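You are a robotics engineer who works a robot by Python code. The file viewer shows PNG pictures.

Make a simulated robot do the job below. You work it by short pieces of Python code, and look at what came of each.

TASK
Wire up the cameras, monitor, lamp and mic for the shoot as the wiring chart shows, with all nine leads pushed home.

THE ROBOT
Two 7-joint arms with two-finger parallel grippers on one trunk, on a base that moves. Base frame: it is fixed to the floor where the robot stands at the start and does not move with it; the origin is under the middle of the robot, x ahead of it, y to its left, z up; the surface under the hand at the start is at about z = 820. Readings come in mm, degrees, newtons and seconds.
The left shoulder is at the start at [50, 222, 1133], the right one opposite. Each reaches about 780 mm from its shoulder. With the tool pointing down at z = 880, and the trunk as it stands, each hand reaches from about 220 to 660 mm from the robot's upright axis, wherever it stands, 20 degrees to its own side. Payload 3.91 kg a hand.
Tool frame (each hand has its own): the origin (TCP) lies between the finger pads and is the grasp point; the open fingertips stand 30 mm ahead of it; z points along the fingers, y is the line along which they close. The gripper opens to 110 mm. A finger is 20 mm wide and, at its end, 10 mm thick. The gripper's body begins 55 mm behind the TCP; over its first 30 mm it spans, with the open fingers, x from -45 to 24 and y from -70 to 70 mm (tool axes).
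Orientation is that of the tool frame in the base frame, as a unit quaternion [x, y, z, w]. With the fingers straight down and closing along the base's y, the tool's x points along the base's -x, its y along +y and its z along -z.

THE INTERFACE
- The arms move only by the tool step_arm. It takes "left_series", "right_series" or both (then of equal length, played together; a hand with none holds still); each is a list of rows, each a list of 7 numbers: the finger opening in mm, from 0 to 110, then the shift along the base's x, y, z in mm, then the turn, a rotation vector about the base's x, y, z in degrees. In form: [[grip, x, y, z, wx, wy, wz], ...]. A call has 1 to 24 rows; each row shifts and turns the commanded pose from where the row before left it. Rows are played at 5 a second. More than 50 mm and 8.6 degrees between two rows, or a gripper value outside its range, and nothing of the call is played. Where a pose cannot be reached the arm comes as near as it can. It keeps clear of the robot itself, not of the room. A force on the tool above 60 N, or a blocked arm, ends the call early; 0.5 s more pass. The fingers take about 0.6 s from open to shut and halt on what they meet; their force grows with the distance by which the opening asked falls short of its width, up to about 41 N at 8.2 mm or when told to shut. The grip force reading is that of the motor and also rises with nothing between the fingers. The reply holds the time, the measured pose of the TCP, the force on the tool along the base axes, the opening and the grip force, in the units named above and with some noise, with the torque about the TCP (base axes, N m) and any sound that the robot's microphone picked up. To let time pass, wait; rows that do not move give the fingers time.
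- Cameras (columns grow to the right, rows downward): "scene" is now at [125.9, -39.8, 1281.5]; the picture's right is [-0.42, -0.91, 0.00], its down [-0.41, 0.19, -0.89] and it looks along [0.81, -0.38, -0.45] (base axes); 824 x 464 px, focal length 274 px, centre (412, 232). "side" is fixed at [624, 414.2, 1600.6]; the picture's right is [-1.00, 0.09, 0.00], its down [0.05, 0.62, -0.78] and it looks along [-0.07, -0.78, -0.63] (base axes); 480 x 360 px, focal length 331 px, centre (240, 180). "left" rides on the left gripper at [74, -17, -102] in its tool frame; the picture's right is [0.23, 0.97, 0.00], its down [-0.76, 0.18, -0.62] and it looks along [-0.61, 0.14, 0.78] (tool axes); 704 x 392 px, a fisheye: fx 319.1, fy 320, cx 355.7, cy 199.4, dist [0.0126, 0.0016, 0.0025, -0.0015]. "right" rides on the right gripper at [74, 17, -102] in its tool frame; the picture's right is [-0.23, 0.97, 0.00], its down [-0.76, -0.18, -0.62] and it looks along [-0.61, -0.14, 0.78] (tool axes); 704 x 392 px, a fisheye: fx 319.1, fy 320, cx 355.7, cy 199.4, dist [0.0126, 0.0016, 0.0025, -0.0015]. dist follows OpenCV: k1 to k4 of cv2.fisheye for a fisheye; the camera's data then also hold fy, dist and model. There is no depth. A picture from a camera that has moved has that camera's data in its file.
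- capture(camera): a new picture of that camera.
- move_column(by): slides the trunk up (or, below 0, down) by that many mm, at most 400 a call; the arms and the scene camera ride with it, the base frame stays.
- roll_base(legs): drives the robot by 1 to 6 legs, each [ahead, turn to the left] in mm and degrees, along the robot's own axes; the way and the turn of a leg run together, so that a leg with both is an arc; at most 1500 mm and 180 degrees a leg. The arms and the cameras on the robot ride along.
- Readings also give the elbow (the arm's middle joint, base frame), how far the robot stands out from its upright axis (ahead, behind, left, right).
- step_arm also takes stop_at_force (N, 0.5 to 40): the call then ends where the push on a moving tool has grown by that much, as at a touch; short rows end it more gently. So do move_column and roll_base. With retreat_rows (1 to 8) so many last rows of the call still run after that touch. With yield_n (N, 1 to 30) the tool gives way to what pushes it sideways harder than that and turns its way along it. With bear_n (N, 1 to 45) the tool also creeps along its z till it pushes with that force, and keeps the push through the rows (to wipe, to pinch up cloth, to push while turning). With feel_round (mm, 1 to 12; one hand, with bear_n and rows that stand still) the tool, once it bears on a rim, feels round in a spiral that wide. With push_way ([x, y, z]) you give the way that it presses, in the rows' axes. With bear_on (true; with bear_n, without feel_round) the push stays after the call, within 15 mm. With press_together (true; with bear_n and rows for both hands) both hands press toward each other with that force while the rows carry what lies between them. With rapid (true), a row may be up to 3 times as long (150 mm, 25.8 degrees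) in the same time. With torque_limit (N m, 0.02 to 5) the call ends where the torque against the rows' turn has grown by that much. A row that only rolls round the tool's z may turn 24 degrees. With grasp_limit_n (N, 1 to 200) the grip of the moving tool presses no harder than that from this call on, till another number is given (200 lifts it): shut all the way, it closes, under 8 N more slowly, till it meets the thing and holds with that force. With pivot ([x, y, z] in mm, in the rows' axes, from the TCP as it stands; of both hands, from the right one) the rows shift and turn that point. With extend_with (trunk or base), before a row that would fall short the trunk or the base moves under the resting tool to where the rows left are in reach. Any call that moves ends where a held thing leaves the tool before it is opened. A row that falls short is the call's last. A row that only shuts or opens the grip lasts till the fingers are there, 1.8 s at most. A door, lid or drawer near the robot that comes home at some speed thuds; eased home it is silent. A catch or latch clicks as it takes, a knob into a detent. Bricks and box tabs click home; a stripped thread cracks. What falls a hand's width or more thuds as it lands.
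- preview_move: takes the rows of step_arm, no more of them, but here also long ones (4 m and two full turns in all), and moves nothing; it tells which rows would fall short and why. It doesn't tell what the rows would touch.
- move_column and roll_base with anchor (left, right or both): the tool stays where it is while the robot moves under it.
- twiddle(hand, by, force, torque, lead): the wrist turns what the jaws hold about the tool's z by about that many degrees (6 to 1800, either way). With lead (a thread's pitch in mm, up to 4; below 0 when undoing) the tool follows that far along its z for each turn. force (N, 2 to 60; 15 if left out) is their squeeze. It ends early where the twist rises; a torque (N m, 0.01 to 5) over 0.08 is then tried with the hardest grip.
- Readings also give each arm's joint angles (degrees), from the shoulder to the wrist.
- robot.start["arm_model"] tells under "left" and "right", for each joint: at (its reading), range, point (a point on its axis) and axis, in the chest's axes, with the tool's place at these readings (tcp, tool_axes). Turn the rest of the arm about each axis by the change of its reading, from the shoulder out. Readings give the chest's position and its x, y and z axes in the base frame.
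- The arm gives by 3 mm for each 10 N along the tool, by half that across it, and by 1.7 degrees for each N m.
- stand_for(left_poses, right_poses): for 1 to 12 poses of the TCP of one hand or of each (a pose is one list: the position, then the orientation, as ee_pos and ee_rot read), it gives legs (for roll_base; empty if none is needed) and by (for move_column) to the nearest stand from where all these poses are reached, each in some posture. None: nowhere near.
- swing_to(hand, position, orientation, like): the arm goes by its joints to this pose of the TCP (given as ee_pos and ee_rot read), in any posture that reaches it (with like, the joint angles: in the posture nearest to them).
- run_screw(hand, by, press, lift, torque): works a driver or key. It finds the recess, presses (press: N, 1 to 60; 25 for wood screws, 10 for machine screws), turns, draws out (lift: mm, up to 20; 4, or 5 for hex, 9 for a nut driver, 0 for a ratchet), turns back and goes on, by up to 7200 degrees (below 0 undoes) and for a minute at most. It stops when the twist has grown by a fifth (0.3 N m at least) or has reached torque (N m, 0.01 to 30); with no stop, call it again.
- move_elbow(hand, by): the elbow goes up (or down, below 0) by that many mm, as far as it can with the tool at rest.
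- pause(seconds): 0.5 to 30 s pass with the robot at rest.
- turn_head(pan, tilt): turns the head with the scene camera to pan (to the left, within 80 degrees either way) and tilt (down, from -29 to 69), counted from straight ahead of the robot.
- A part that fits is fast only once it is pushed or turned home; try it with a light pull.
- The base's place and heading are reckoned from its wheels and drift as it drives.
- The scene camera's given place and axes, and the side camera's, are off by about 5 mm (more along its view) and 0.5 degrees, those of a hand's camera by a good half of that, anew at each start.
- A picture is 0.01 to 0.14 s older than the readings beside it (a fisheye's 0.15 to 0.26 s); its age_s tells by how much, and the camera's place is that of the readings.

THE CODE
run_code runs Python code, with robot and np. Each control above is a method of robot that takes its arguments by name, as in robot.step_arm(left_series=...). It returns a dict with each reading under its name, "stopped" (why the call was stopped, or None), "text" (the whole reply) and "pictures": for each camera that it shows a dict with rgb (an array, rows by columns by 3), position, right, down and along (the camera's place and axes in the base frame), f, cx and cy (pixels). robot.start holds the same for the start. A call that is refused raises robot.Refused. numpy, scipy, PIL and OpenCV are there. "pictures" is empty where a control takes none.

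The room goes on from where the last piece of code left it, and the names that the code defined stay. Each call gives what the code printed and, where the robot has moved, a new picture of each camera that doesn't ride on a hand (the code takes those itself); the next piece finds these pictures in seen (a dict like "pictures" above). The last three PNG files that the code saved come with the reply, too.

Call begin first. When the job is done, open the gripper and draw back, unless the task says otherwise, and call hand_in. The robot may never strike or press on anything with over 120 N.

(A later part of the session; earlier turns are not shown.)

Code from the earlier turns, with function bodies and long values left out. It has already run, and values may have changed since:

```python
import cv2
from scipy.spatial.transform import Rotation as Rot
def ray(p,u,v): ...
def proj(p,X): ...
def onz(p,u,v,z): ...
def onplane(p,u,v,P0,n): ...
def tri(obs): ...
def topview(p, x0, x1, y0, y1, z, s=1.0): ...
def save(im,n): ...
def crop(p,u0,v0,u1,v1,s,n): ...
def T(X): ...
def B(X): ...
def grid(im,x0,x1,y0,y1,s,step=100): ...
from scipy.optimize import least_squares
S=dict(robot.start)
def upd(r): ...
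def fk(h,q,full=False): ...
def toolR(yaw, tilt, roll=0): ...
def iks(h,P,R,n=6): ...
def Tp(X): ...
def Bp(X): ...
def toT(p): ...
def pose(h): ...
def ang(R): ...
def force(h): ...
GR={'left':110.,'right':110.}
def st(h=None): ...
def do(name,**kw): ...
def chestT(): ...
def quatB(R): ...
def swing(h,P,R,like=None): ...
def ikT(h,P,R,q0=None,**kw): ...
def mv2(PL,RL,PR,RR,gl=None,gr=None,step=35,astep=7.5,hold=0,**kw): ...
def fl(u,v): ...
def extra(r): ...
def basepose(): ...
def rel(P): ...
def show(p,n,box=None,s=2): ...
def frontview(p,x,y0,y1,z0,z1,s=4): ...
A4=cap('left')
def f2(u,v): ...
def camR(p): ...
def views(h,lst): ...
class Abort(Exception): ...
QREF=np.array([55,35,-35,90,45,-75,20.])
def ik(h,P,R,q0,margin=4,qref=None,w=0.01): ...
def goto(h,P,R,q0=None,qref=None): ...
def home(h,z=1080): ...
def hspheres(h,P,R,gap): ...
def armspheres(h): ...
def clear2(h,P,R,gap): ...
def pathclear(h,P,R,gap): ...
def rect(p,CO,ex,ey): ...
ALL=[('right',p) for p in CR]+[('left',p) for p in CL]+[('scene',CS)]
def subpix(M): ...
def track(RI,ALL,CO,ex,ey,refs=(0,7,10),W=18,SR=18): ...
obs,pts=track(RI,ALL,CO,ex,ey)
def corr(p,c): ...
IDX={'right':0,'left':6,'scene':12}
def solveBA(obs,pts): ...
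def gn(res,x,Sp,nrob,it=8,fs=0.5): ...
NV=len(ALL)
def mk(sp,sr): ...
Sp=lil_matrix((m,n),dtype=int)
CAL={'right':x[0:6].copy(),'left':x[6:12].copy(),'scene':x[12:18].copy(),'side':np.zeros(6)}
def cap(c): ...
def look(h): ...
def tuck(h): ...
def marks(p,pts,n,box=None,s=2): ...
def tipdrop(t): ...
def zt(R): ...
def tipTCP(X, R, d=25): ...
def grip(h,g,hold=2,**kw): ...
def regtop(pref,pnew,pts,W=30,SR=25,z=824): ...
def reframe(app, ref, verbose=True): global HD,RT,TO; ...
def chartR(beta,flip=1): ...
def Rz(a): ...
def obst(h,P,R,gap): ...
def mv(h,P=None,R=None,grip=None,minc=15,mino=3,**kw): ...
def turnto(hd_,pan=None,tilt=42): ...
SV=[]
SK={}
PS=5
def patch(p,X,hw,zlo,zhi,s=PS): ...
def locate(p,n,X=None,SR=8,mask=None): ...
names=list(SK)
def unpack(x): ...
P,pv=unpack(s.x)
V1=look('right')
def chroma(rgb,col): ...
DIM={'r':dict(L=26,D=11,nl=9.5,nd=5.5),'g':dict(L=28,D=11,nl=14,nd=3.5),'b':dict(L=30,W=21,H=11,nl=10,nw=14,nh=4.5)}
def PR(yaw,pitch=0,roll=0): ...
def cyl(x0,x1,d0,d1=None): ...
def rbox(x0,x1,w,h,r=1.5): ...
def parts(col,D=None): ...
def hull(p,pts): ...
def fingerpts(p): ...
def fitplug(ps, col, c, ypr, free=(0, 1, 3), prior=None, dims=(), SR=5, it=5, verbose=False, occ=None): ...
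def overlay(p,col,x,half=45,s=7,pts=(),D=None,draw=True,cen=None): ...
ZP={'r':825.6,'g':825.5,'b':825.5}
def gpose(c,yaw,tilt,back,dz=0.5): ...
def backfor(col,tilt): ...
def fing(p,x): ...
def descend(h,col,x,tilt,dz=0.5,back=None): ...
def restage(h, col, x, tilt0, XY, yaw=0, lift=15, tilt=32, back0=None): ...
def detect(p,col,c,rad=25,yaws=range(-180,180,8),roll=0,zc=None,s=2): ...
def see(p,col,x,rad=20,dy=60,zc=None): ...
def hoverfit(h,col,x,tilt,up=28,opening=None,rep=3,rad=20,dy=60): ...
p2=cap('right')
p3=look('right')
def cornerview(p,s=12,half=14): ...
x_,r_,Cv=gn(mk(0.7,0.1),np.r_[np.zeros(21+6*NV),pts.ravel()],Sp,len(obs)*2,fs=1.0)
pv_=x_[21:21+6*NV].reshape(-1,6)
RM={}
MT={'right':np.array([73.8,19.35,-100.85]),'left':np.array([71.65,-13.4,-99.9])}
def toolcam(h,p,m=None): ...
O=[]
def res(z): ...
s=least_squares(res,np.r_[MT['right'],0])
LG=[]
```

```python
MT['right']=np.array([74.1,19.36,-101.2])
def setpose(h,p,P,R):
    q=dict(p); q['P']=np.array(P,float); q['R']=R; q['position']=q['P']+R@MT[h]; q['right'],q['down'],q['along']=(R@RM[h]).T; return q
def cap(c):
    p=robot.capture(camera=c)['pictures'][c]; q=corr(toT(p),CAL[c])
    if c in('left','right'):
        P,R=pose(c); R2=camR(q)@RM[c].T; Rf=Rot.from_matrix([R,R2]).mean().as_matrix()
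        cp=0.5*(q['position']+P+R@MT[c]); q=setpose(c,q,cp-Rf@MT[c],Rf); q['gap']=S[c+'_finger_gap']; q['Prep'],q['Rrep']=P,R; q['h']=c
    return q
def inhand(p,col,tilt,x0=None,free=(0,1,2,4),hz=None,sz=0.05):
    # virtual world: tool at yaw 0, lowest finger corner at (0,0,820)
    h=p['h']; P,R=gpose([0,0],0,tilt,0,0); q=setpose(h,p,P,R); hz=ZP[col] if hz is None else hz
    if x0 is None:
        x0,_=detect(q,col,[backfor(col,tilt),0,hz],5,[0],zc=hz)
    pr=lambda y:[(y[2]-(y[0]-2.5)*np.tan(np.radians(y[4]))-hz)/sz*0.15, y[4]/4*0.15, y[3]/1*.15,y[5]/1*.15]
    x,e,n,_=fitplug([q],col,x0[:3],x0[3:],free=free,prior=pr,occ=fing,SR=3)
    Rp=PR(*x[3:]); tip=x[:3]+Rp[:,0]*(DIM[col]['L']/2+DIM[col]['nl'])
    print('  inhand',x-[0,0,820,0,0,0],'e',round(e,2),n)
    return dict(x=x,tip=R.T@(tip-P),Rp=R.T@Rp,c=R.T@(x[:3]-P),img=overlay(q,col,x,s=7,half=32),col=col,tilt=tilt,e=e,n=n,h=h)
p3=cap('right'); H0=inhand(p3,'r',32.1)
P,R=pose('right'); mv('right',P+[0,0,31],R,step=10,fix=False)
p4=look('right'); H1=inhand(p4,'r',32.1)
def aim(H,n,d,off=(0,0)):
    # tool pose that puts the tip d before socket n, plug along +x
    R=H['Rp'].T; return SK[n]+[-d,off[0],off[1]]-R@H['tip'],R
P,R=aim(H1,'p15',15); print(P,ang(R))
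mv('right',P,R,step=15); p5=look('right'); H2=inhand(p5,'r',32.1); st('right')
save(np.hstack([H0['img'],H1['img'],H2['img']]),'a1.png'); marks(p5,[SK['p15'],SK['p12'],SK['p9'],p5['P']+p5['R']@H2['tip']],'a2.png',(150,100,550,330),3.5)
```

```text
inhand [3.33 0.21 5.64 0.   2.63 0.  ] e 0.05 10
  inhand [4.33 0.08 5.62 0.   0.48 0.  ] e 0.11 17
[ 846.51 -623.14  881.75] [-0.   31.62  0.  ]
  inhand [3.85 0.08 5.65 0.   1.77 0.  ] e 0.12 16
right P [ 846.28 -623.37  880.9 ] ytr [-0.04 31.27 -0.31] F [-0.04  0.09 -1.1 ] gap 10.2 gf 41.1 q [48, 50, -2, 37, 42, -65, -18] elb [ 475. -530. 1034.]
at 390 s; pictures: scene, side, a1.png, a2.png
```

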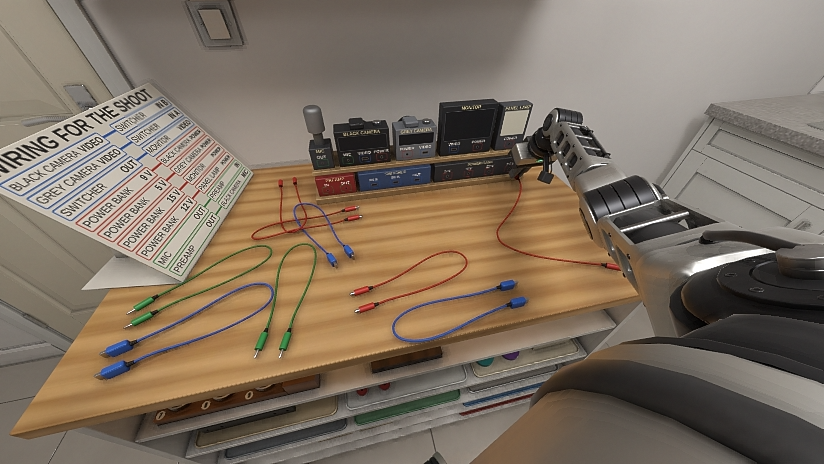

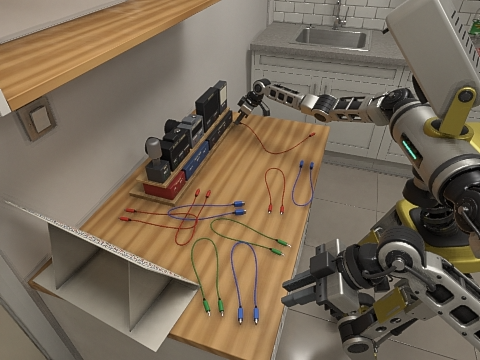

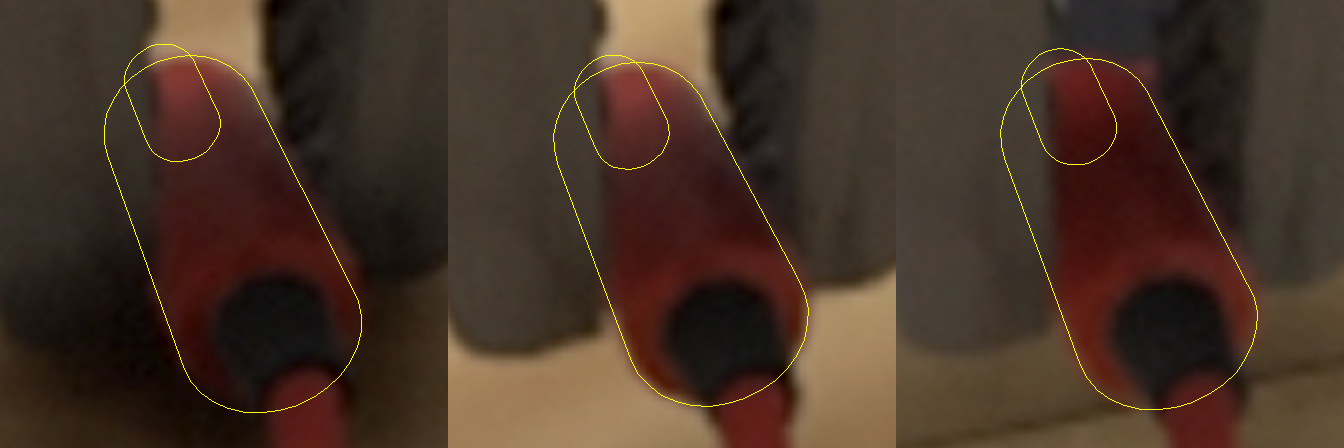

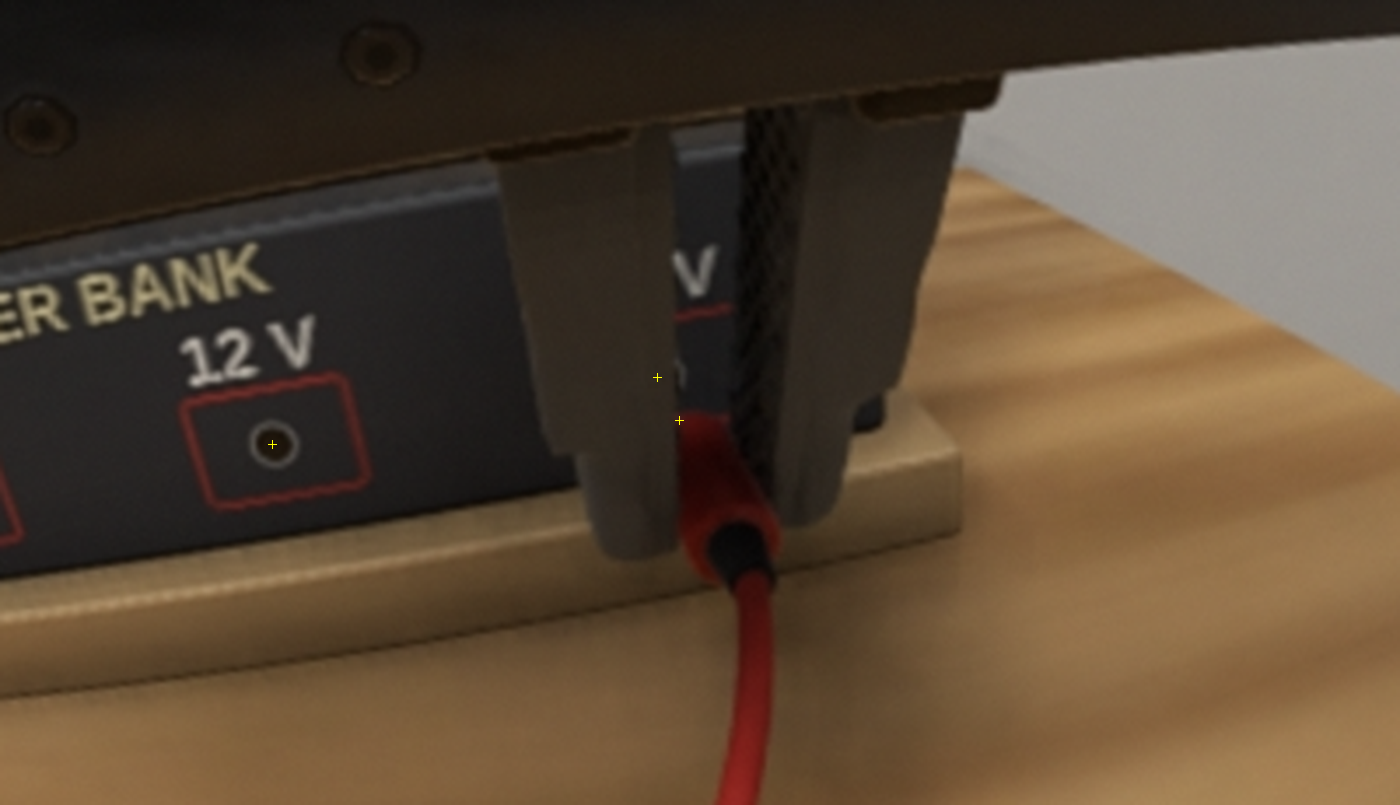

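```python
def handmask(p):
    m=np.zeros(p['rgb'].shape[:2],np.uint8)
    for f in fingerpts(p):
        uv,i=hull(p,f); cv2.fillConvexPoly(m,np.round(uv[i]).astype(np.int32),255)
    e=np.array([[24,y,-55] for y in np.linspace(-62,62,15)])@p['R'].T+p['P']; uv=proj(p,e)
    cv2.fillPoly(m,[np.round(np.vstack([uv,[[uv[-1,0],400],[uv[0,0],400]]])).astype(np.int32)],255)
    return cv2.dilate(m,np.ones((7,7),np.uint8))
PLUGGED={}
def refine(p,verbose=True,maxd=150,sp=0.7):
    hm=dict(p); hm['rgb']=handmask(p); O=[]
    for n in names:
        if abs(SK[n][1]-p['position'][1])>maxd: continue
        uv=proj(p,SK[n])
        if not(25<uv[0]<680 and 25<uv[1]<370): continue
        vis=(patch(hm,SK[n],20,-13,22)<30)
        if n in PLUGGED: vis[(22-9)*PS:]=False
        if vis.mean()<0.3: continue
        m,Xa,uv=locate(p,n,SR=5,mask=np.repeat(vis[...,None],3,2).astype(np.float32))
        if m>0.85: O.append((n,uv,m,vis.mean(),Xa-SK[n]))
    if not O: print('  refine: none'); return p,0
    def res(z):
        q=corr(p,z); return np.r_[np.concatenate([(proj(q,SK[n])-uv)/0.25*v for n,uv,m,v,d in O]),z[:3]/sp,z[3:]/0.08]
    s=least_squares(res,np.zeros(6),loss='soft_l1'); q=corr(p,s.x); R=camR(q)@RM[p['h']].T
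    q=setpose(p['h'],q,q['position']-R@MT[p['h']],R)
    if verbose: print('  refine',[(n,round(m,2),d[1:].round(1).tolist()) for n,uv,m,v,d in O],'dP',q['P']-p['P'])
    return q,len(O)
def nudge(h,d,w=(0,0,0),n=1,hold=2,**kw):
    d=B(d)/n; w=B(w)/n
    return do('step_arm',**{h+'_series':[[GR[h],*map(float,d),*map(float,w)]]*n+[[GR[h],0,0,0,0,0,0]]*hold},**kw)
def tiperr(H,n,p): return p['P']+p['R']@H['tip']-SK[n]
def servo(H,n,d,tol=0.25,it=5,off=(0,0)):
    h=H['h']
    for k in range(it):
        p,m=refine(look(h),verbose=(k==0)); e=tiperr(H,n,p)-[-d,off[0],off[1]]; w=np.degrees(Rot.from_matrix(H['Rp'].T@p['R'].T).as_rotvec())
        print('  err',e,'rot',w,'F',force(h))
        if np.abs(e[1:]).max()<tol and abs(e[0])<0.8 and np.abs(w).max()<0.7: break
        if k==it-1: break
        if np.abs(w).max()<0.4: w=w*0
        nudge(h,-e-np.cross(np.radians(w),p['R']@H['tip']),w,n=int(1+np.linalg.norm(e)//6))
    return p,e
H=H1
p,e=servo(H,'p15',3)
```

```text
refine [('p9', 0.98, [-0.3, 0.2]), ('p12', 0.97, [-0.5, 0.1])] dP [ 0.19  0.45 -0.19]
  err [-11.85  -0.21  -1.56] rot [ 0.36 -0.32  0.04] F [ 0.59  0.15 -0.2 ]
  err [ 0.3   0.01 -0.37] rot [ 0.32 -0.3   0.08] F [-0.48  0.33  0.2 ]
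  err [-1.04 -0.22  0.67] rot [ 0.38 -0.31  0.05] F [ 0.22 -0.01 -0.9 ]
  err [ 0.24 -0.29 -0.37] rot [ 0.37 -0.34  0.01] F [-0.43  0.47  1.  ]
  err [-0.94  0.5  -0.01] rot [ 0.32 -0.35  0.05] F [ 0.8  -0.08  0.  ]
at 396 s; pictures: scene, side
```

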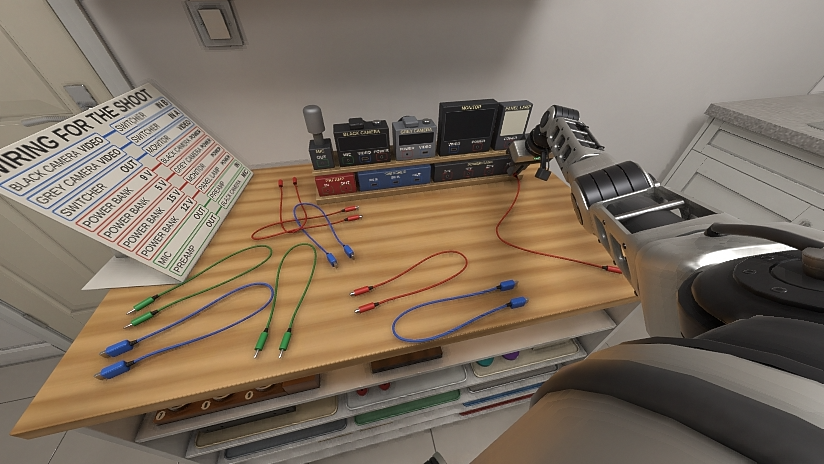

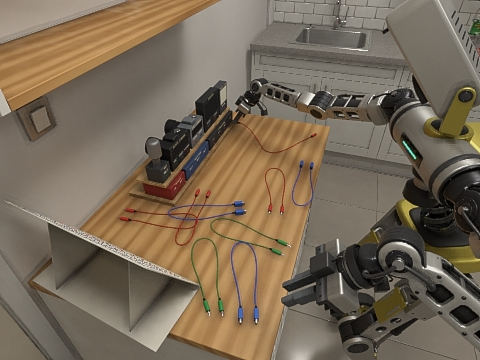

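```python
def extra(r):
    std=('clock','left_','right_','trunk travel','robot x','stands out','chest','head pan','left joints allow','right joints allow')
    t=[l for l in r['text'].split('\n') if not l.startswith(std) and l.strip() and l!=r.get('stopped')]
    s=r.get('stopped')
    if s and 'changed by as much as was asked' in s: s=s.split('(')[0]+'(force)'
    if t or s: print('  >>',s or '','|',' | '.join(t))
def state(H,n):
    p,m=refine(cap(H['h']),verbose=False); e=tiperr(H,n,p); print('  tip',e,'F',force(H['h']),'M',T(S[H['h']+'_moment']),'gap',S[H['h']+'_finger_gap']); return p,e
nudge('right',[2,-0.2,0],n=2,hold=3); state(H,'p15')
for k in range(4):
    r=nudge('right',[2,0,0],n=2,hold=3,stop_at_force=5); p,e=state(H,'p15')
    if r['stopped']: break
H2=inhand(p,'r',32.1); save(H2['img'],'a1.png')
```

```text
tip [-1.32  0.5   0.09] F [ 0.17 -0.14  0.6 ] M [-0.06  0.01  0.  ] gap 10.2
  tip [ 0.05 -0.03  0.27] F [-0.79  0.3   0.5 ] M [ 0.04 -0.01  0.01] gap 10.2
  tip [1.93 0.12 0.07] F [-1.88  2.   -0.5 ] M [-0.    0.08  0.06] gap 10.2
  tip [ 2.32 -0.05  0.1 ] F [-5.81  2.22  1.7 ] M [0.05 0.15 0.06] gap 10.2
  tip [3.67 0.04 0.01] F [-5.57  1.67  1.1 ] M [0.06 0.15 0.07] gap 10.2
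  inhand [4.11 0.13 5.67 0.   2.19 0.  ] e 0.1 16
at 402 s; pictures: scene, side, a1.png
```

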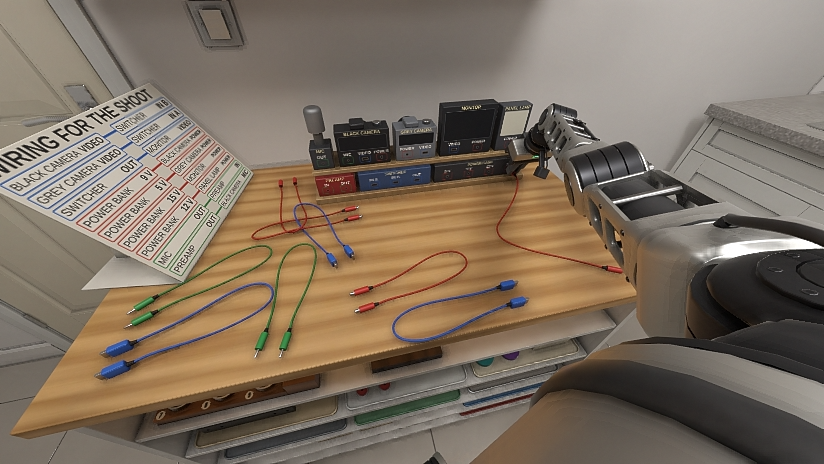

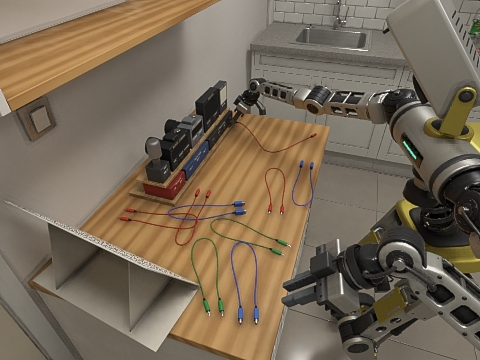

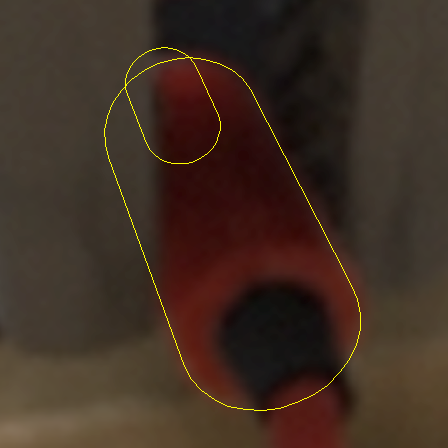

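```python
for k in range(9):
    r=nudge('right',[1.5,0,0],n=2,hold=3); p,e=state(H,'p15')
    if force('right')[0]<-17: break
H2=inhand(p,'r',32.1); save(H2['img'],'a1.png')
```

```text
tip [ 4.73 -0.02  0.05] F [-10.14   2.58   1.8 ] M [0.06 0.24 0.07] gap 10.2
  tip [ 5.13  0.03 -0.01] F [-9.32  1.96  0.4 ] M [0.   0.22 0.02] gap 10.2
  tip [ 4.91 -0.02 -0.04] F [-10.13  -0.38   2.2 ] M [-0.01  0.19 -0.01] gap 10.2
  tip [ 5.04 -0.01  0.04] F [-8.87 -2.22 -0.2 ] M [-0.07  0.24 -0.07] gap 10.2
  tip [ 5.   -0.03  0.11] F [-8.96 -2.26  0.3 ] M [-0.07  0.24 -0.08] gap 10.2
  tip [ 6.32  0.17 -0.1 ] F [-8.29 -4.48 -0.1 ] M [-0.11  0.16 -0.14] gap 10.2
  >>  | right hand out of reach, approached as far as the arm can: row 1 (row 1: the arm is stretched; short by 3.0 mm and 0.0 degrees)
  tip [ 6.31  0.17 -0.12] F [-8.33 -3.18 -0.3 ] M [-0.1   0.19 -0.19] gap 10.2
  tip [ 6.33  0.21 -0.26] F [-8.16 -5.52  0.9 ] M [-0.14  0.18 -0.2 ] gap 10.2
  tip [ 6.49  0.28 -0.27] F [-7.12 -5.38  0.1 ] M [-0.11  0.16 -0.18] gap 10.2
  inhand [3.73 0.03 5.67 0.   2.78 0.  ] e 0.11 15
at 412 s; pictures: scene, side, a1.png
```

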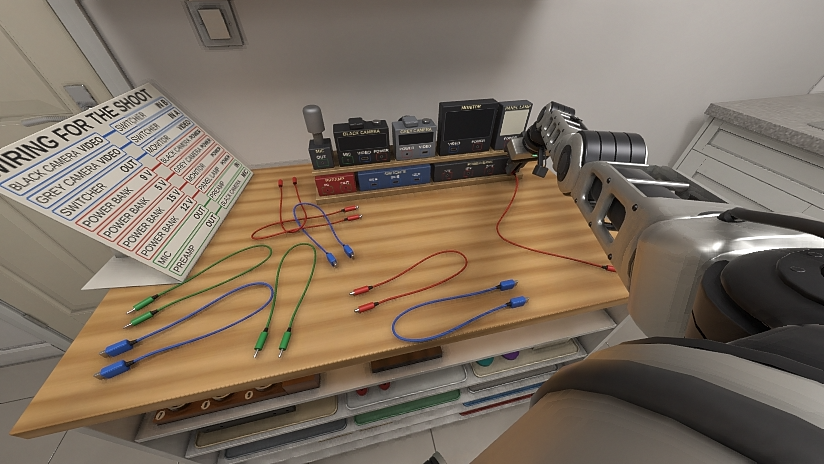

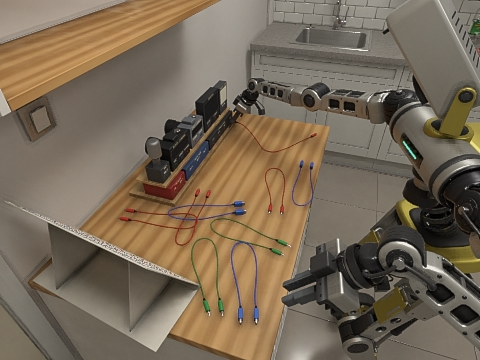

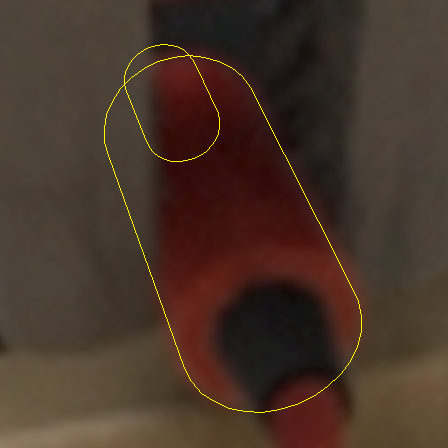

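```python
grip('right',14); grip('right',22); st('right')
P,R=pose('right'); nudge('right',[-12,0,6],n=2,hold=1); st('right')
mv('right',[790,-623,915],toolR(0,38),grip=40,fix=False); p=look('right'); show(p,'a1.png',(200,100,500,300),4)
q,m=refine(p); x,e,n,_=fitplug([q],'r',SK['p15']+[-16.7,0,0],[0,0,0],free=(0,),occ=fing); print('gap to panel',SK['p15'][0]-x[0]-13.7,e,n); save(overlay(q,'r',x),'a2.png')
mv('right',[600,-520,1100],toolR(10,45),fix=False); tuck('left'); tuck('right'); st()
```

```text
right P [ 867.87 -621.91  881.6 ] ytr [-0.24 30.87 -0.7 ] F [-0.27 -0.12  0.4 ] gap 22.1 gf 0.0 q [70, 44, 13, 10, 16, -57, -30] elb [ 516. -495. 1092.]
right P [ 858.16 -616.4   888.2 ] ytr [ 0.29 31.39 -0.38] F [-0.59 -1.14 -0.3 ] gap 22.2 gf 0.6 q [55, 42, 18, 31, 19, -68, -27] elb [ 498. -497. 1038.]
  refine [('p9', 0.98, [1.5, 0.2]), ('p12', 0.98, [1.3, 0.2]), ('mPOW', 0.96, [1.6, 0.1]), ('lamp', 0.96, [1.3, 0.1])] dP [ 0.13 -1.21 -0.19]
gap to panel 3.265528826708124 0.30218434945444644 41
left P [ 385.84  235.65 1130.3 ] ytr [-0.21 44.88  0.06] F [0.53 0.78 0.  ] gap 20.5 gf 0.1 q [51, 97, -23, 134, 96, -65, 24] elb [  -7.  325. 1174.]
right P [ 586.68 -330.41 1129.6 ] ytr [39.65 44.84 -0.06] F [-0.36  0.06 -0.2 ] gap 40.4 gf 0.0 q [54, 96, -25, 134, 95, -67, 24] elb [ 346. -651. 1168.]
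base [ 127.97 -174.89] 19.6 out [416.0, 293.0, 585.0, 585.0] chest [ 128.78 -175.96 1141.6 ] travel [-389.0, 94.0] t 424.7
at 425 s; pictures: scene, side, a1.png, a2.png
```

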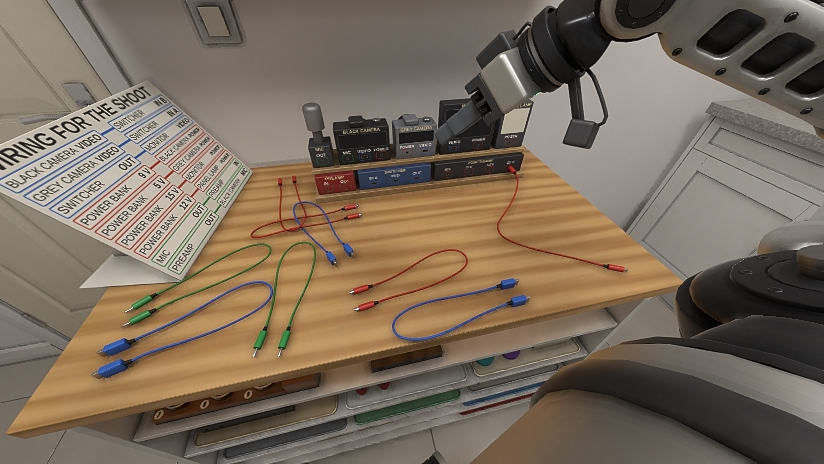

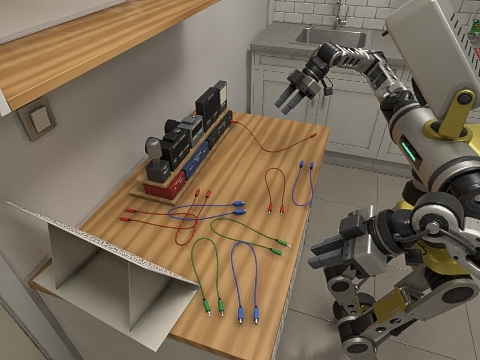

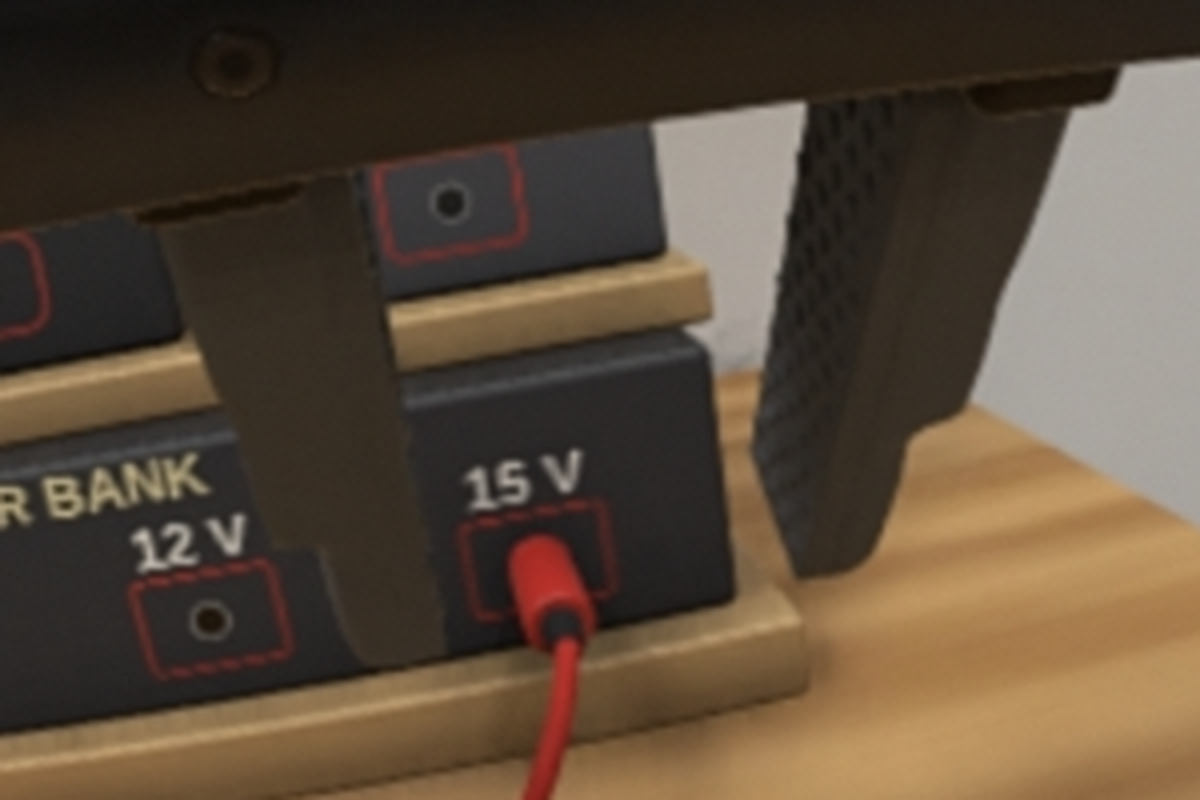

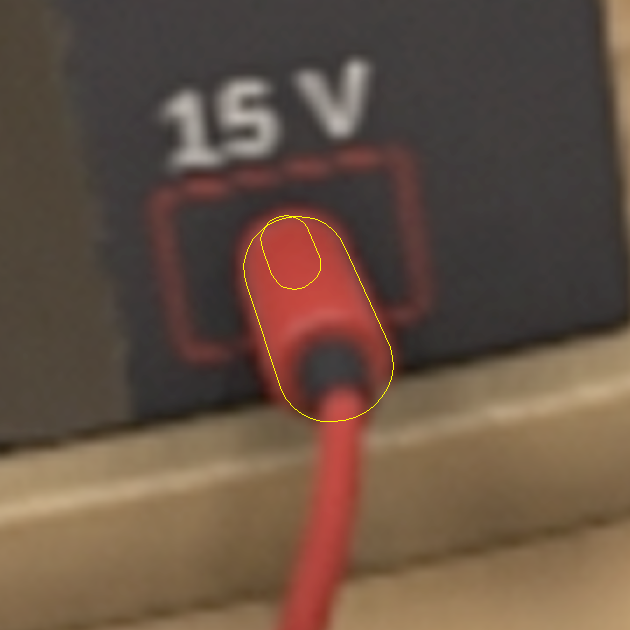

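```python
def shift(dy,hd_,dx=0):
    b,hd=basepose(); a=np.degrees(np.arctan2(dy,dx)); d=np.hypot(dx,dy)
    if abs((a-hd+180)%360-180)>90: a=(a+360)%360-180; d=-d
    do('roll_base',legs=[[0,float(a-hd)],[float(d),0]]); turnto(hd_)
def regsock(ps,SR=25,thr=0.8,maxd=200):
    # planar re-registration from hand pictures of the rack
    O=[]
    for p in ps:
        hm=dict(p); hm['rgb']=handmask(p)
        for n in names:
            if abs(SK[n][1]-p['position'][1])>maxd: continue
            uv=proj(p,SK[n])
            if not(30<uv[0]<670 and 30<uv[1]<360): continue
            vis=(patch(hm,SK[n],20,-13,22)<30)
            if vis.mean()<0.8: continue
            if n in PLUGGED: vis[(22-9)*PS:]=False
            m,Xa,uv=locate(p,n,SR=SR,mask=np.repeat(vis[...,None],3,2).astype(np.float32))
            if m>thr: O.append((p,n,uv,m))
    c=np.mean([SK[n] for _,n,_,_ in O],0)
    def mp(z,X): return Rz(z[2])@(X-c)+c+[z[0],z[1],0]
    def res(z): return np.concatenate([proj(p,mp(z,SK[n]))-uv for p,n,uv,m in O])
    s=least_squares(res,np.zeros(3),loss='soft_l1'); print('regsock',len(O),s.x,'res',np.median(np.abs(s.fun)).round(2),np.abs(s.fun).max().round(1))
    ref=np.array([c+[0,200,0],c-[0,200,0]]); reframe([mp(s.x,X) for X in ref],ref,verbose=False)
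    return s.x
PLUGGED['p15']=1
shift(-120,33); home('left')
goto('right',[700,-500,980],toolR(0,42)); grip('right',110,hold=1)
def regrack(h,ys,z=935,x=790,tilt=42,SR=25):
    ps=[]
    for y in ys: mv(h,[x,y,z],toolR(0,tilt),grip=110,fix=False); ps.append(look(h))
    return regsock(ps,SR=SR)
regrack('right',[-350,-560]); regrack('right',[-560,-350],SR=6); st()
```

```text
regsock 18 [4.14 8.13 0.59] res 0.14 0.4
regsock 18 [ 1.33 -0.29 -0.28] res 0.3 1.2
left P [ 318.4   215.88 1080.  ] ytr [21.82 44.92 -0.04] F [0.1  0.26 0.3 ] gap 20.5 gf 0.1 q [18, 81, 2, 128, 74, -72, 29] elb [ -73.  185. 1106.]
right P [ 788.68 -353.03  936.2 ] ytr [ 0.55 42.14 -0.06] F [-0.29 -0.34  0.8 ] gap 110.2 gf 0.0 q [33, 50, -26, 104, 24, -86, 55] elb [ 514. -583.  990.]
base [ 132.42 -299.23] 31.9 out [588.0, 293.0, 584.0, 519.0] chest [ 129.13 -297.95 1143.1 ] travel [-385.0, 98.0] t 448.4
at 448 s; pictures: scene, side
```

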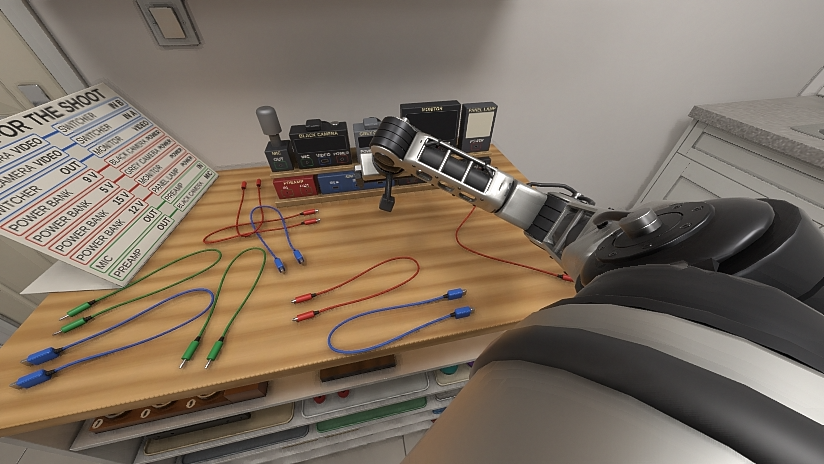

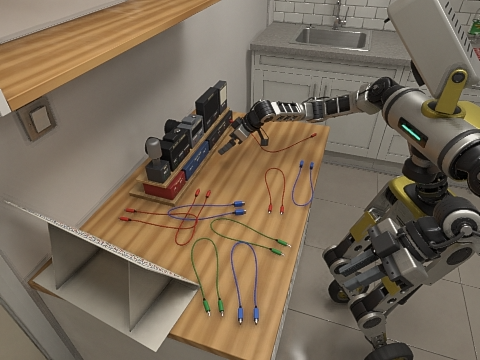

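```python
def nominalH(h,col,tilt,ahead,hz=None):
    P,R=gpose([0,0],0,tilt,0,0); x=np.array([ahead,0,ZP[col] if hz is None else hz,0,0,0]); tip=x[:3]+[DIM[col]['L']/2+DIM[col]['nl'],0,0]
    return dict(x=x,tip=R.T@(tip-P),Rp=R.T.copy(),c=R.T@(x[:3]-P),col=col,tilt=tilt,h=h)
def push(H,n,fmax=20,step=1.5,N=14,lat=True):
    h=H['h']; log=[]; corr_=np.zeros(3)
    for k in range(N):
        r=nudge(h,np.array([step,0,0])+corr_,n=2,hold=3); p,e=state(H,n); F=force(h); log.append((e[0],F[0]))
        corr_=np.array([0,*np.clip(np.where(np.abs(F[1:])>1.5,F[1:]*0.12,0),-.5,.5)]) if lat else corr_
        if F[0]<-fmax or r['stopped'] or 'out of reach' in r['text']: break
    return p,e
def release(H,back=25,up=22,opening=None):
    h=H['h']; w=DIM[H['col']].get('D') or DIM[H['col']]['W']
    F=force(h); nudge(h,[F[0]*0.12,0,0],hold=1)
    grip(h,w+3,hold=1); grip(h,opening or w+9,hold=1)
    nudge(h,[-5,0,up*0.6],n=3,hold=0); nudge(h,[-back+5,0,up*0.4],n=3,hold=1)
H=nominalH('right','r',33,8.5)
P,R=aim(H,'p15',-6.3); mv('right',P+[-25,0,35],R,grip=22); mv('right',P+[-3,0,12],R,step=8,fix=False); mv('right',P,R,step=4,fix=False)
p,e=servo(H,'p15',-6.3,tol=0.5,it=3); st('right')
grip('right',8); grip('right',0); state(H,'p15')
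p,e=push(H,'p15')
H2=inhand(p,'r',33,x0=H['x']); save(H2['img'],'a1.png'); print(tiperr(H2,'p15',p))
```

```text
refine [('p9', 0.98, [0.5, -0.3]), ('p12', 0.97, [0.4, -0.2])] dP [ 0.09 -0.38  0.2 ]
  err [ 0.08  0.96 -0.38] rot [ 0.37 -0.07 -0.03] F [-0.46 -0.2   0.4 ]
  err [-0.33 -0.13 -0.35] rot [ 0.36 -0.09 -0.03] F [-0.04  0.09 -1.  ]
right P [ 862.47 -623.14  880.7 ] ytr [ 0.03 32.83 -0.33] F [-0.04  0.09 -1.  ] gap 22.2 gf 0.1 q [15, 71, -9, 68, 61, -57, 17] elb [ 476. -676. 1052.]
  tip [ 5.89  0.1  -0.35] F [-0.25  0.33  1.3 ] M [-0.04 -0.02 -0.02] gap 10.3
  tip [ 6.26  0.3  -0.54] F [-5.17  0.56 -0.1 ] M [0.01 0.1  0.02] gap 10.3
  tip [ 6.35  0.3  -0.54] F [-7.54  1.48  1.2 ] M [0.   0.14 0.02] gap 10.3
  >>  | heard: snap
  tip [ 7.73  0.12 -0.34] F [-8.61  2.43  1.1 ] M [0.08 0.18 0.07] gap 10.3
  tip [ 8.5   0.08 -0.42] F [-7.89 -0.2  -0.1 ] M [0.   0.22 0.03] gap 10.3
  tip [ 8.66  0.07 -0.39] F [-11.15  -0.     0.5 ] M [ 0.02  0.2  -0.01] gap 10.3
  tip [ 8.94  0.13 -0.71] F [-15.98   1.03   2.7 ] M [0.03 0.32 0.02] gap 10.3
  tip [ 8.94  0.15 -0.85] F [-17.71   1.25   1.8 ] M [0.05 0.38 0.03] gap 10.3
  tip [ 8.96  0.13 -1.03] F [-22.48  -0.09   1.5 ] M [ 0.05  0.56 -0.01] gap 10.3
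  inhand [8.96 0.02 5.98 0.   3.38 0.  ] e 0.09 10
[9.43 0.17 0.7 ]
at 467 s; pictures: scene, side, a1.png
```

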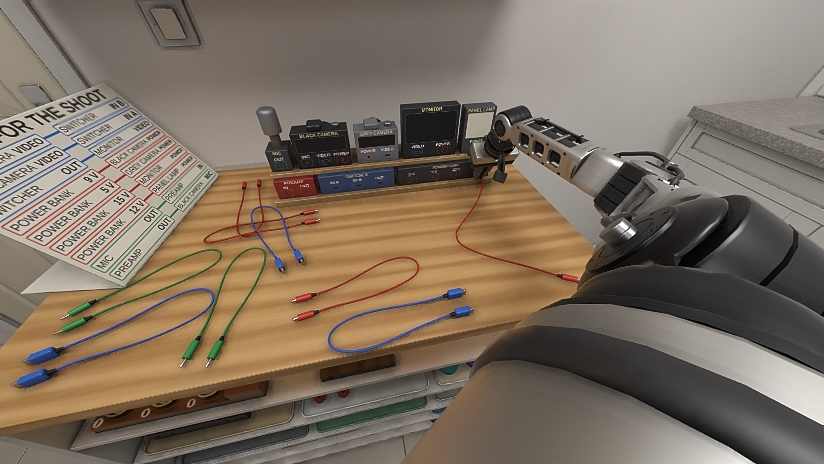

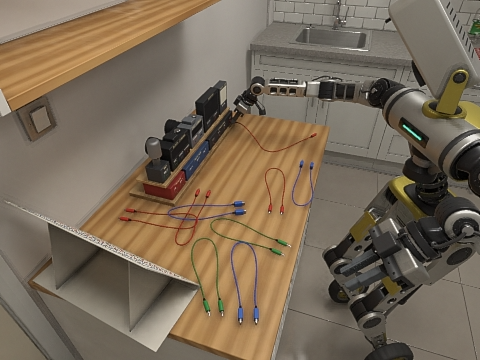

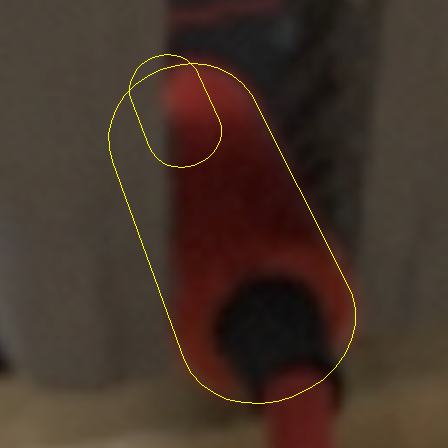

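```python
def travel(h,P,yaw,tilt,zsafe=None,grip=None,step=35,roll=0,**kw):
    P0,R0=pose(h); a0=ang(R0); P=np.array(P,float)
    if zsafe is not None and P0[2]<zsafe-2: mv(h,[P0[0],P0[1],zsafe],R0,fix=False,step=step,**kw); P0,R0=pose(h)
    if abs(a0[0])>150 and a0[0]*LASTYAW[h]<0 and abs(LASTYAW[h])>120: a0[0]+=360*np.sign(LASTYAW[h])
    P1=P.copy(); 
    if zsafe is not None: P1[2]=max(P[2],zsafe)
    n=int(1+abs(yaw-a0[0])//70)
    for t in np.arange(1,n+1)/n:
        mv(h,P0+(P1-P0)*t,toolR(*(a0+(np.array([yaw,tilt,roll])-a0)*t)),grip=grip,fix=False,step=step,**kw)
    LASTYAW[h]=yaw
    if P1[2]>P[2]+1: mv(h,P,toolR(yaw,tilt,roll),fix=False,step=step,**kw)
LASTYAW={'left':0,'right':0}
def checkplug(p,n,col,img=True):
    q,m=refine(p,verbose=False); L=DIM[col]['L']
    x,e,k,_=fitplug([q],col,SK[n]+[-L/2-0.5,0,0],[0,0,0],free=(0,3,4),prior=lambda y:[y[3]/3*.1,y[4]/3*.1],occ=fing)
    print('  check',n,'gap to panel %.1f'%(SK[n][0]-x[0]-L/2),'yaw,pitch',x[3:5],'e',round(e,2),k,'refs',m)
    return overlay(q,col,x,s=6,half=36,draw=False)
def tmap(n='t1.png',p=None):
    p=cap('scene') if p is None else p
    save(grid(topview(p,430,1050,-800,340,825,1.25),430,1050,-800,340,1.25),n); return p
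release(H)
mv('right',[835,-590,905],toolR(-35,33),grip=70,fix=False); p=look('right'); save(checkplug(p,'p15','r'),'a1.png')
travel('right',[560,-560,1000],0,35,zsafe=960); S2=tmap()
```

```text
check p15 gap to panel 0.1 yaw,pitch [1.09 0.77] e 0.18 60 refs 4
  >>  | right hand out of reach, approached as far as the arm can: row 8 (row 8: joint 4 at its end (1 is at the shoulder); short by 33.0 mm and 4.0 degrees)
  mv err [-33.58   6.75   4.2 ] 3.9
right P [ 593.58 -566.75  995.8 ] ytr [-3.91 34.73  0.07] F [ 0.18 -0.9   0.  ] gap 70.2 gf 0.0 q [-36, 44, 64, 144, 54, -103, 37] elb [ 308. -703.  974.]
Traceback (most recent call last):
  File "code62", line 24, in <module>
    travel('right',[560,-560,1000],0,35,zsafe=960); S2=tmap()
    ~~~~~~^^^^^^^^^^^^^^^^^^^^^^^^^^^^^^^^^^^^^^^^
  File "code62", line 10, in travel
    mv(h,P0+(P1-P0)*t,toolR(*(a0+(np.array([yaw,tilt,roll])-a0)*t)),grip=grip,fix=False,step=step,**kw)
    ~~^^^^^^^^^^^^^^^^^^^^^^^^^^^^^^^^^^^^^^^^^^^^^^^^^^^^^^^^^^^^^^^^^^^^^^^^^^^^^^^^^^^^^^^^^^^^^^^^^
  File "code44", line 24, in mv
    return _mv(h,P,R,grip=grip,**kw)
  File "code17", line 29, in mv
    if not soft: st(h); raise Abort('short')
                        ^^^^^^^^^^^^^^^^^^^^
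Abort: short
at 477 s; pictures: scene, side, a1.png
```

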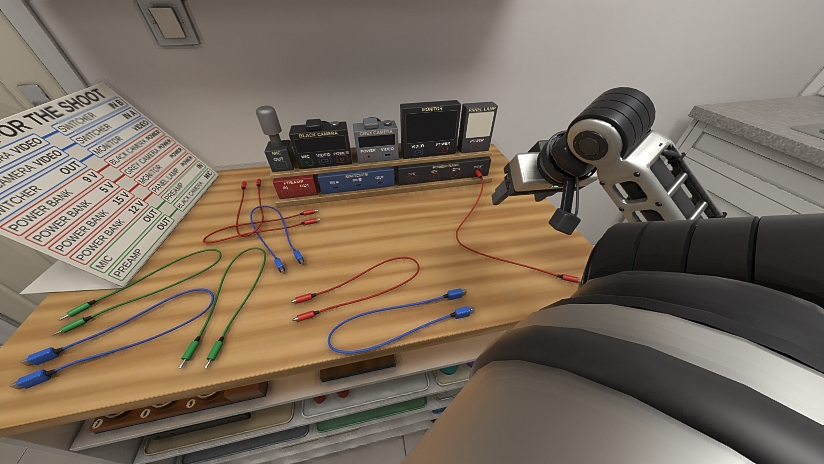

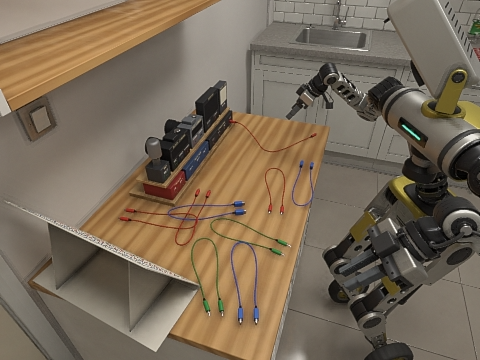

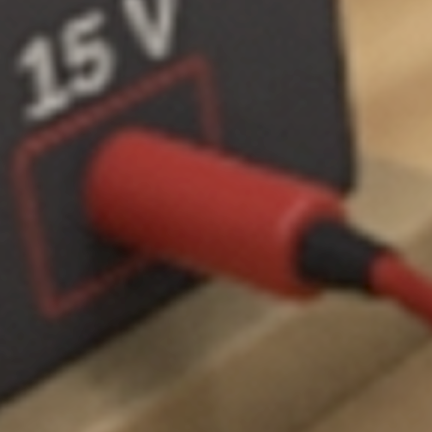

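```python
def rowsfor(h,P,R,step=35,astep=7.5):
    P0,R0=pose(h); d=B(np.array(P)-P0); w=B(np.degrees(Rot.from_matrix(R@R0.T).as_rotvec()))
    n=int(min(24,max(1,np.ceil(np.linalg.norm(d)/step),np.ceil(np.linalg.norm(w)/astep))))
    return [[float(x) for x in [GR[h],*(d/n),*(w/n)]] for _ in range(n)]
print(robot.preview_move(right_series=rowsfor('right',[560,-560,1000],toolR(0,35))))
print(robot.preview_move(right_series=rowsfor('right',[700,-560,1000],toolR(0,35))))
S2=tmap()
def feas(h,X,yaw,tilts=(33,20,10,0),q0=None):
    for t in tilts:
        P,R=gpose(X,yaw,t,6); q,e=ikT(h,P,R,QREF if q0 is None else q0); c,C=chestT(); print(h,yaw,t,'err %.1f'%e,q.round(),'elb',(C@fk(h,q,True)[2][3]+c).round())
feas('right',[575,-160],100); feas('right',[530,-465],-90); feas('right',[843,-160],-85); feas('right',[520,-650],-130)
```

```text
{'stopped': None, 'text': 'right hand would fall short: row 1 (row 1: joint 4 at its end (1 is at the shoulder); short by 34.0 mm and 4.0 degrees; the last pose is in reach with the trunk moved by -100.0 mm; with extend_with the robot looks for a place from which the rows are in reach)', 'right hand would fall short': 'row 1 (row 1: joint 4 at its end (1 is at the shoulder); short by 34.0 mm and 4.0 degrees; the last pose is in reach with the trunk moved by -100.0 mm; with extend_with the robot looks for a place from which the rows are in reach)', 'pictures': {}}
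{'stopped': None, 'text': 'every row is in reach', 'every row is in reach': '', 'pictures': {}}
right 100 33 err 0.0 [ 33.  41. -41. 107.  67. -73. -26.] elb [ 506. -545.  956.]
right 100 20 err 0.0 [ 41.  36. -47. 104.  61. -87. -19.] elb [ 523. -504.  962.]
right 100 10 err 0.0 [ 46.  30. -51. 100.  57. -97. -16.] elb [ 532. -469.  969.]
right 100 0 err 0.0 [  50.   25.  -55.   94.   54. -105.  -15.] elb [ 535. -434.  975.]
right -90 33 err 29.6 [  33.   71.  -56.  127.   63. -111.  168.] elb [ 496. -656. 1055.]
right -90 20 err 3.3 [   6.   69.  -24.  132.   59. -111.  168.] elb [ 460. -676. 1030.]
right -90 10 err 0.0 [ -15.   59.    4.  135.   55. -111.  157.] elb [ 407. -687.  990.]
right -90 0 err 0.0 [ 36.  97. -65. 135.  73. -66. 165.] elb [ 443. -715. 1164.]
right -85 33 err 74.0 [ 75.  -5.  -8.   8. -21. -83. 122.] elb [ 522. -282. 1086.]
right -85 20 err 56.2 [ 76.  -1. -16.   8.  -2. -80. 120.] elb [ 533. -295. 1091.]
right -85 10 err 43.9 [ 77.   2. -16.   8.   7. -78. 118.] elb [ 542. -307. 1092.]
right -85 0 err 33.3 [ 76.   5. -14.   8.  14. -76. 114.] elb [ 549. -321. 1092.]
right -130 33 err 0.0 [-42. 139. -33. 115. 121. -38. 168.] elb [ 533. -548. 1292.]
right -130 20 err 0.0 [-25. 132. -46. 120. 110. -32. 168.] elb [ 489. -607. 1309.]
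right -130 10 err 0.1 [  9. 123. -67. 122.  96. -39. 168.] elb [ 414. -688. 1289.]
right -130 0 err 0.0 [ 39. 124. -89. 123.  92. -40. 160.] elb [ 346. -728. 1260.]
at 477 s; pictures: scene, side, t1.png
```

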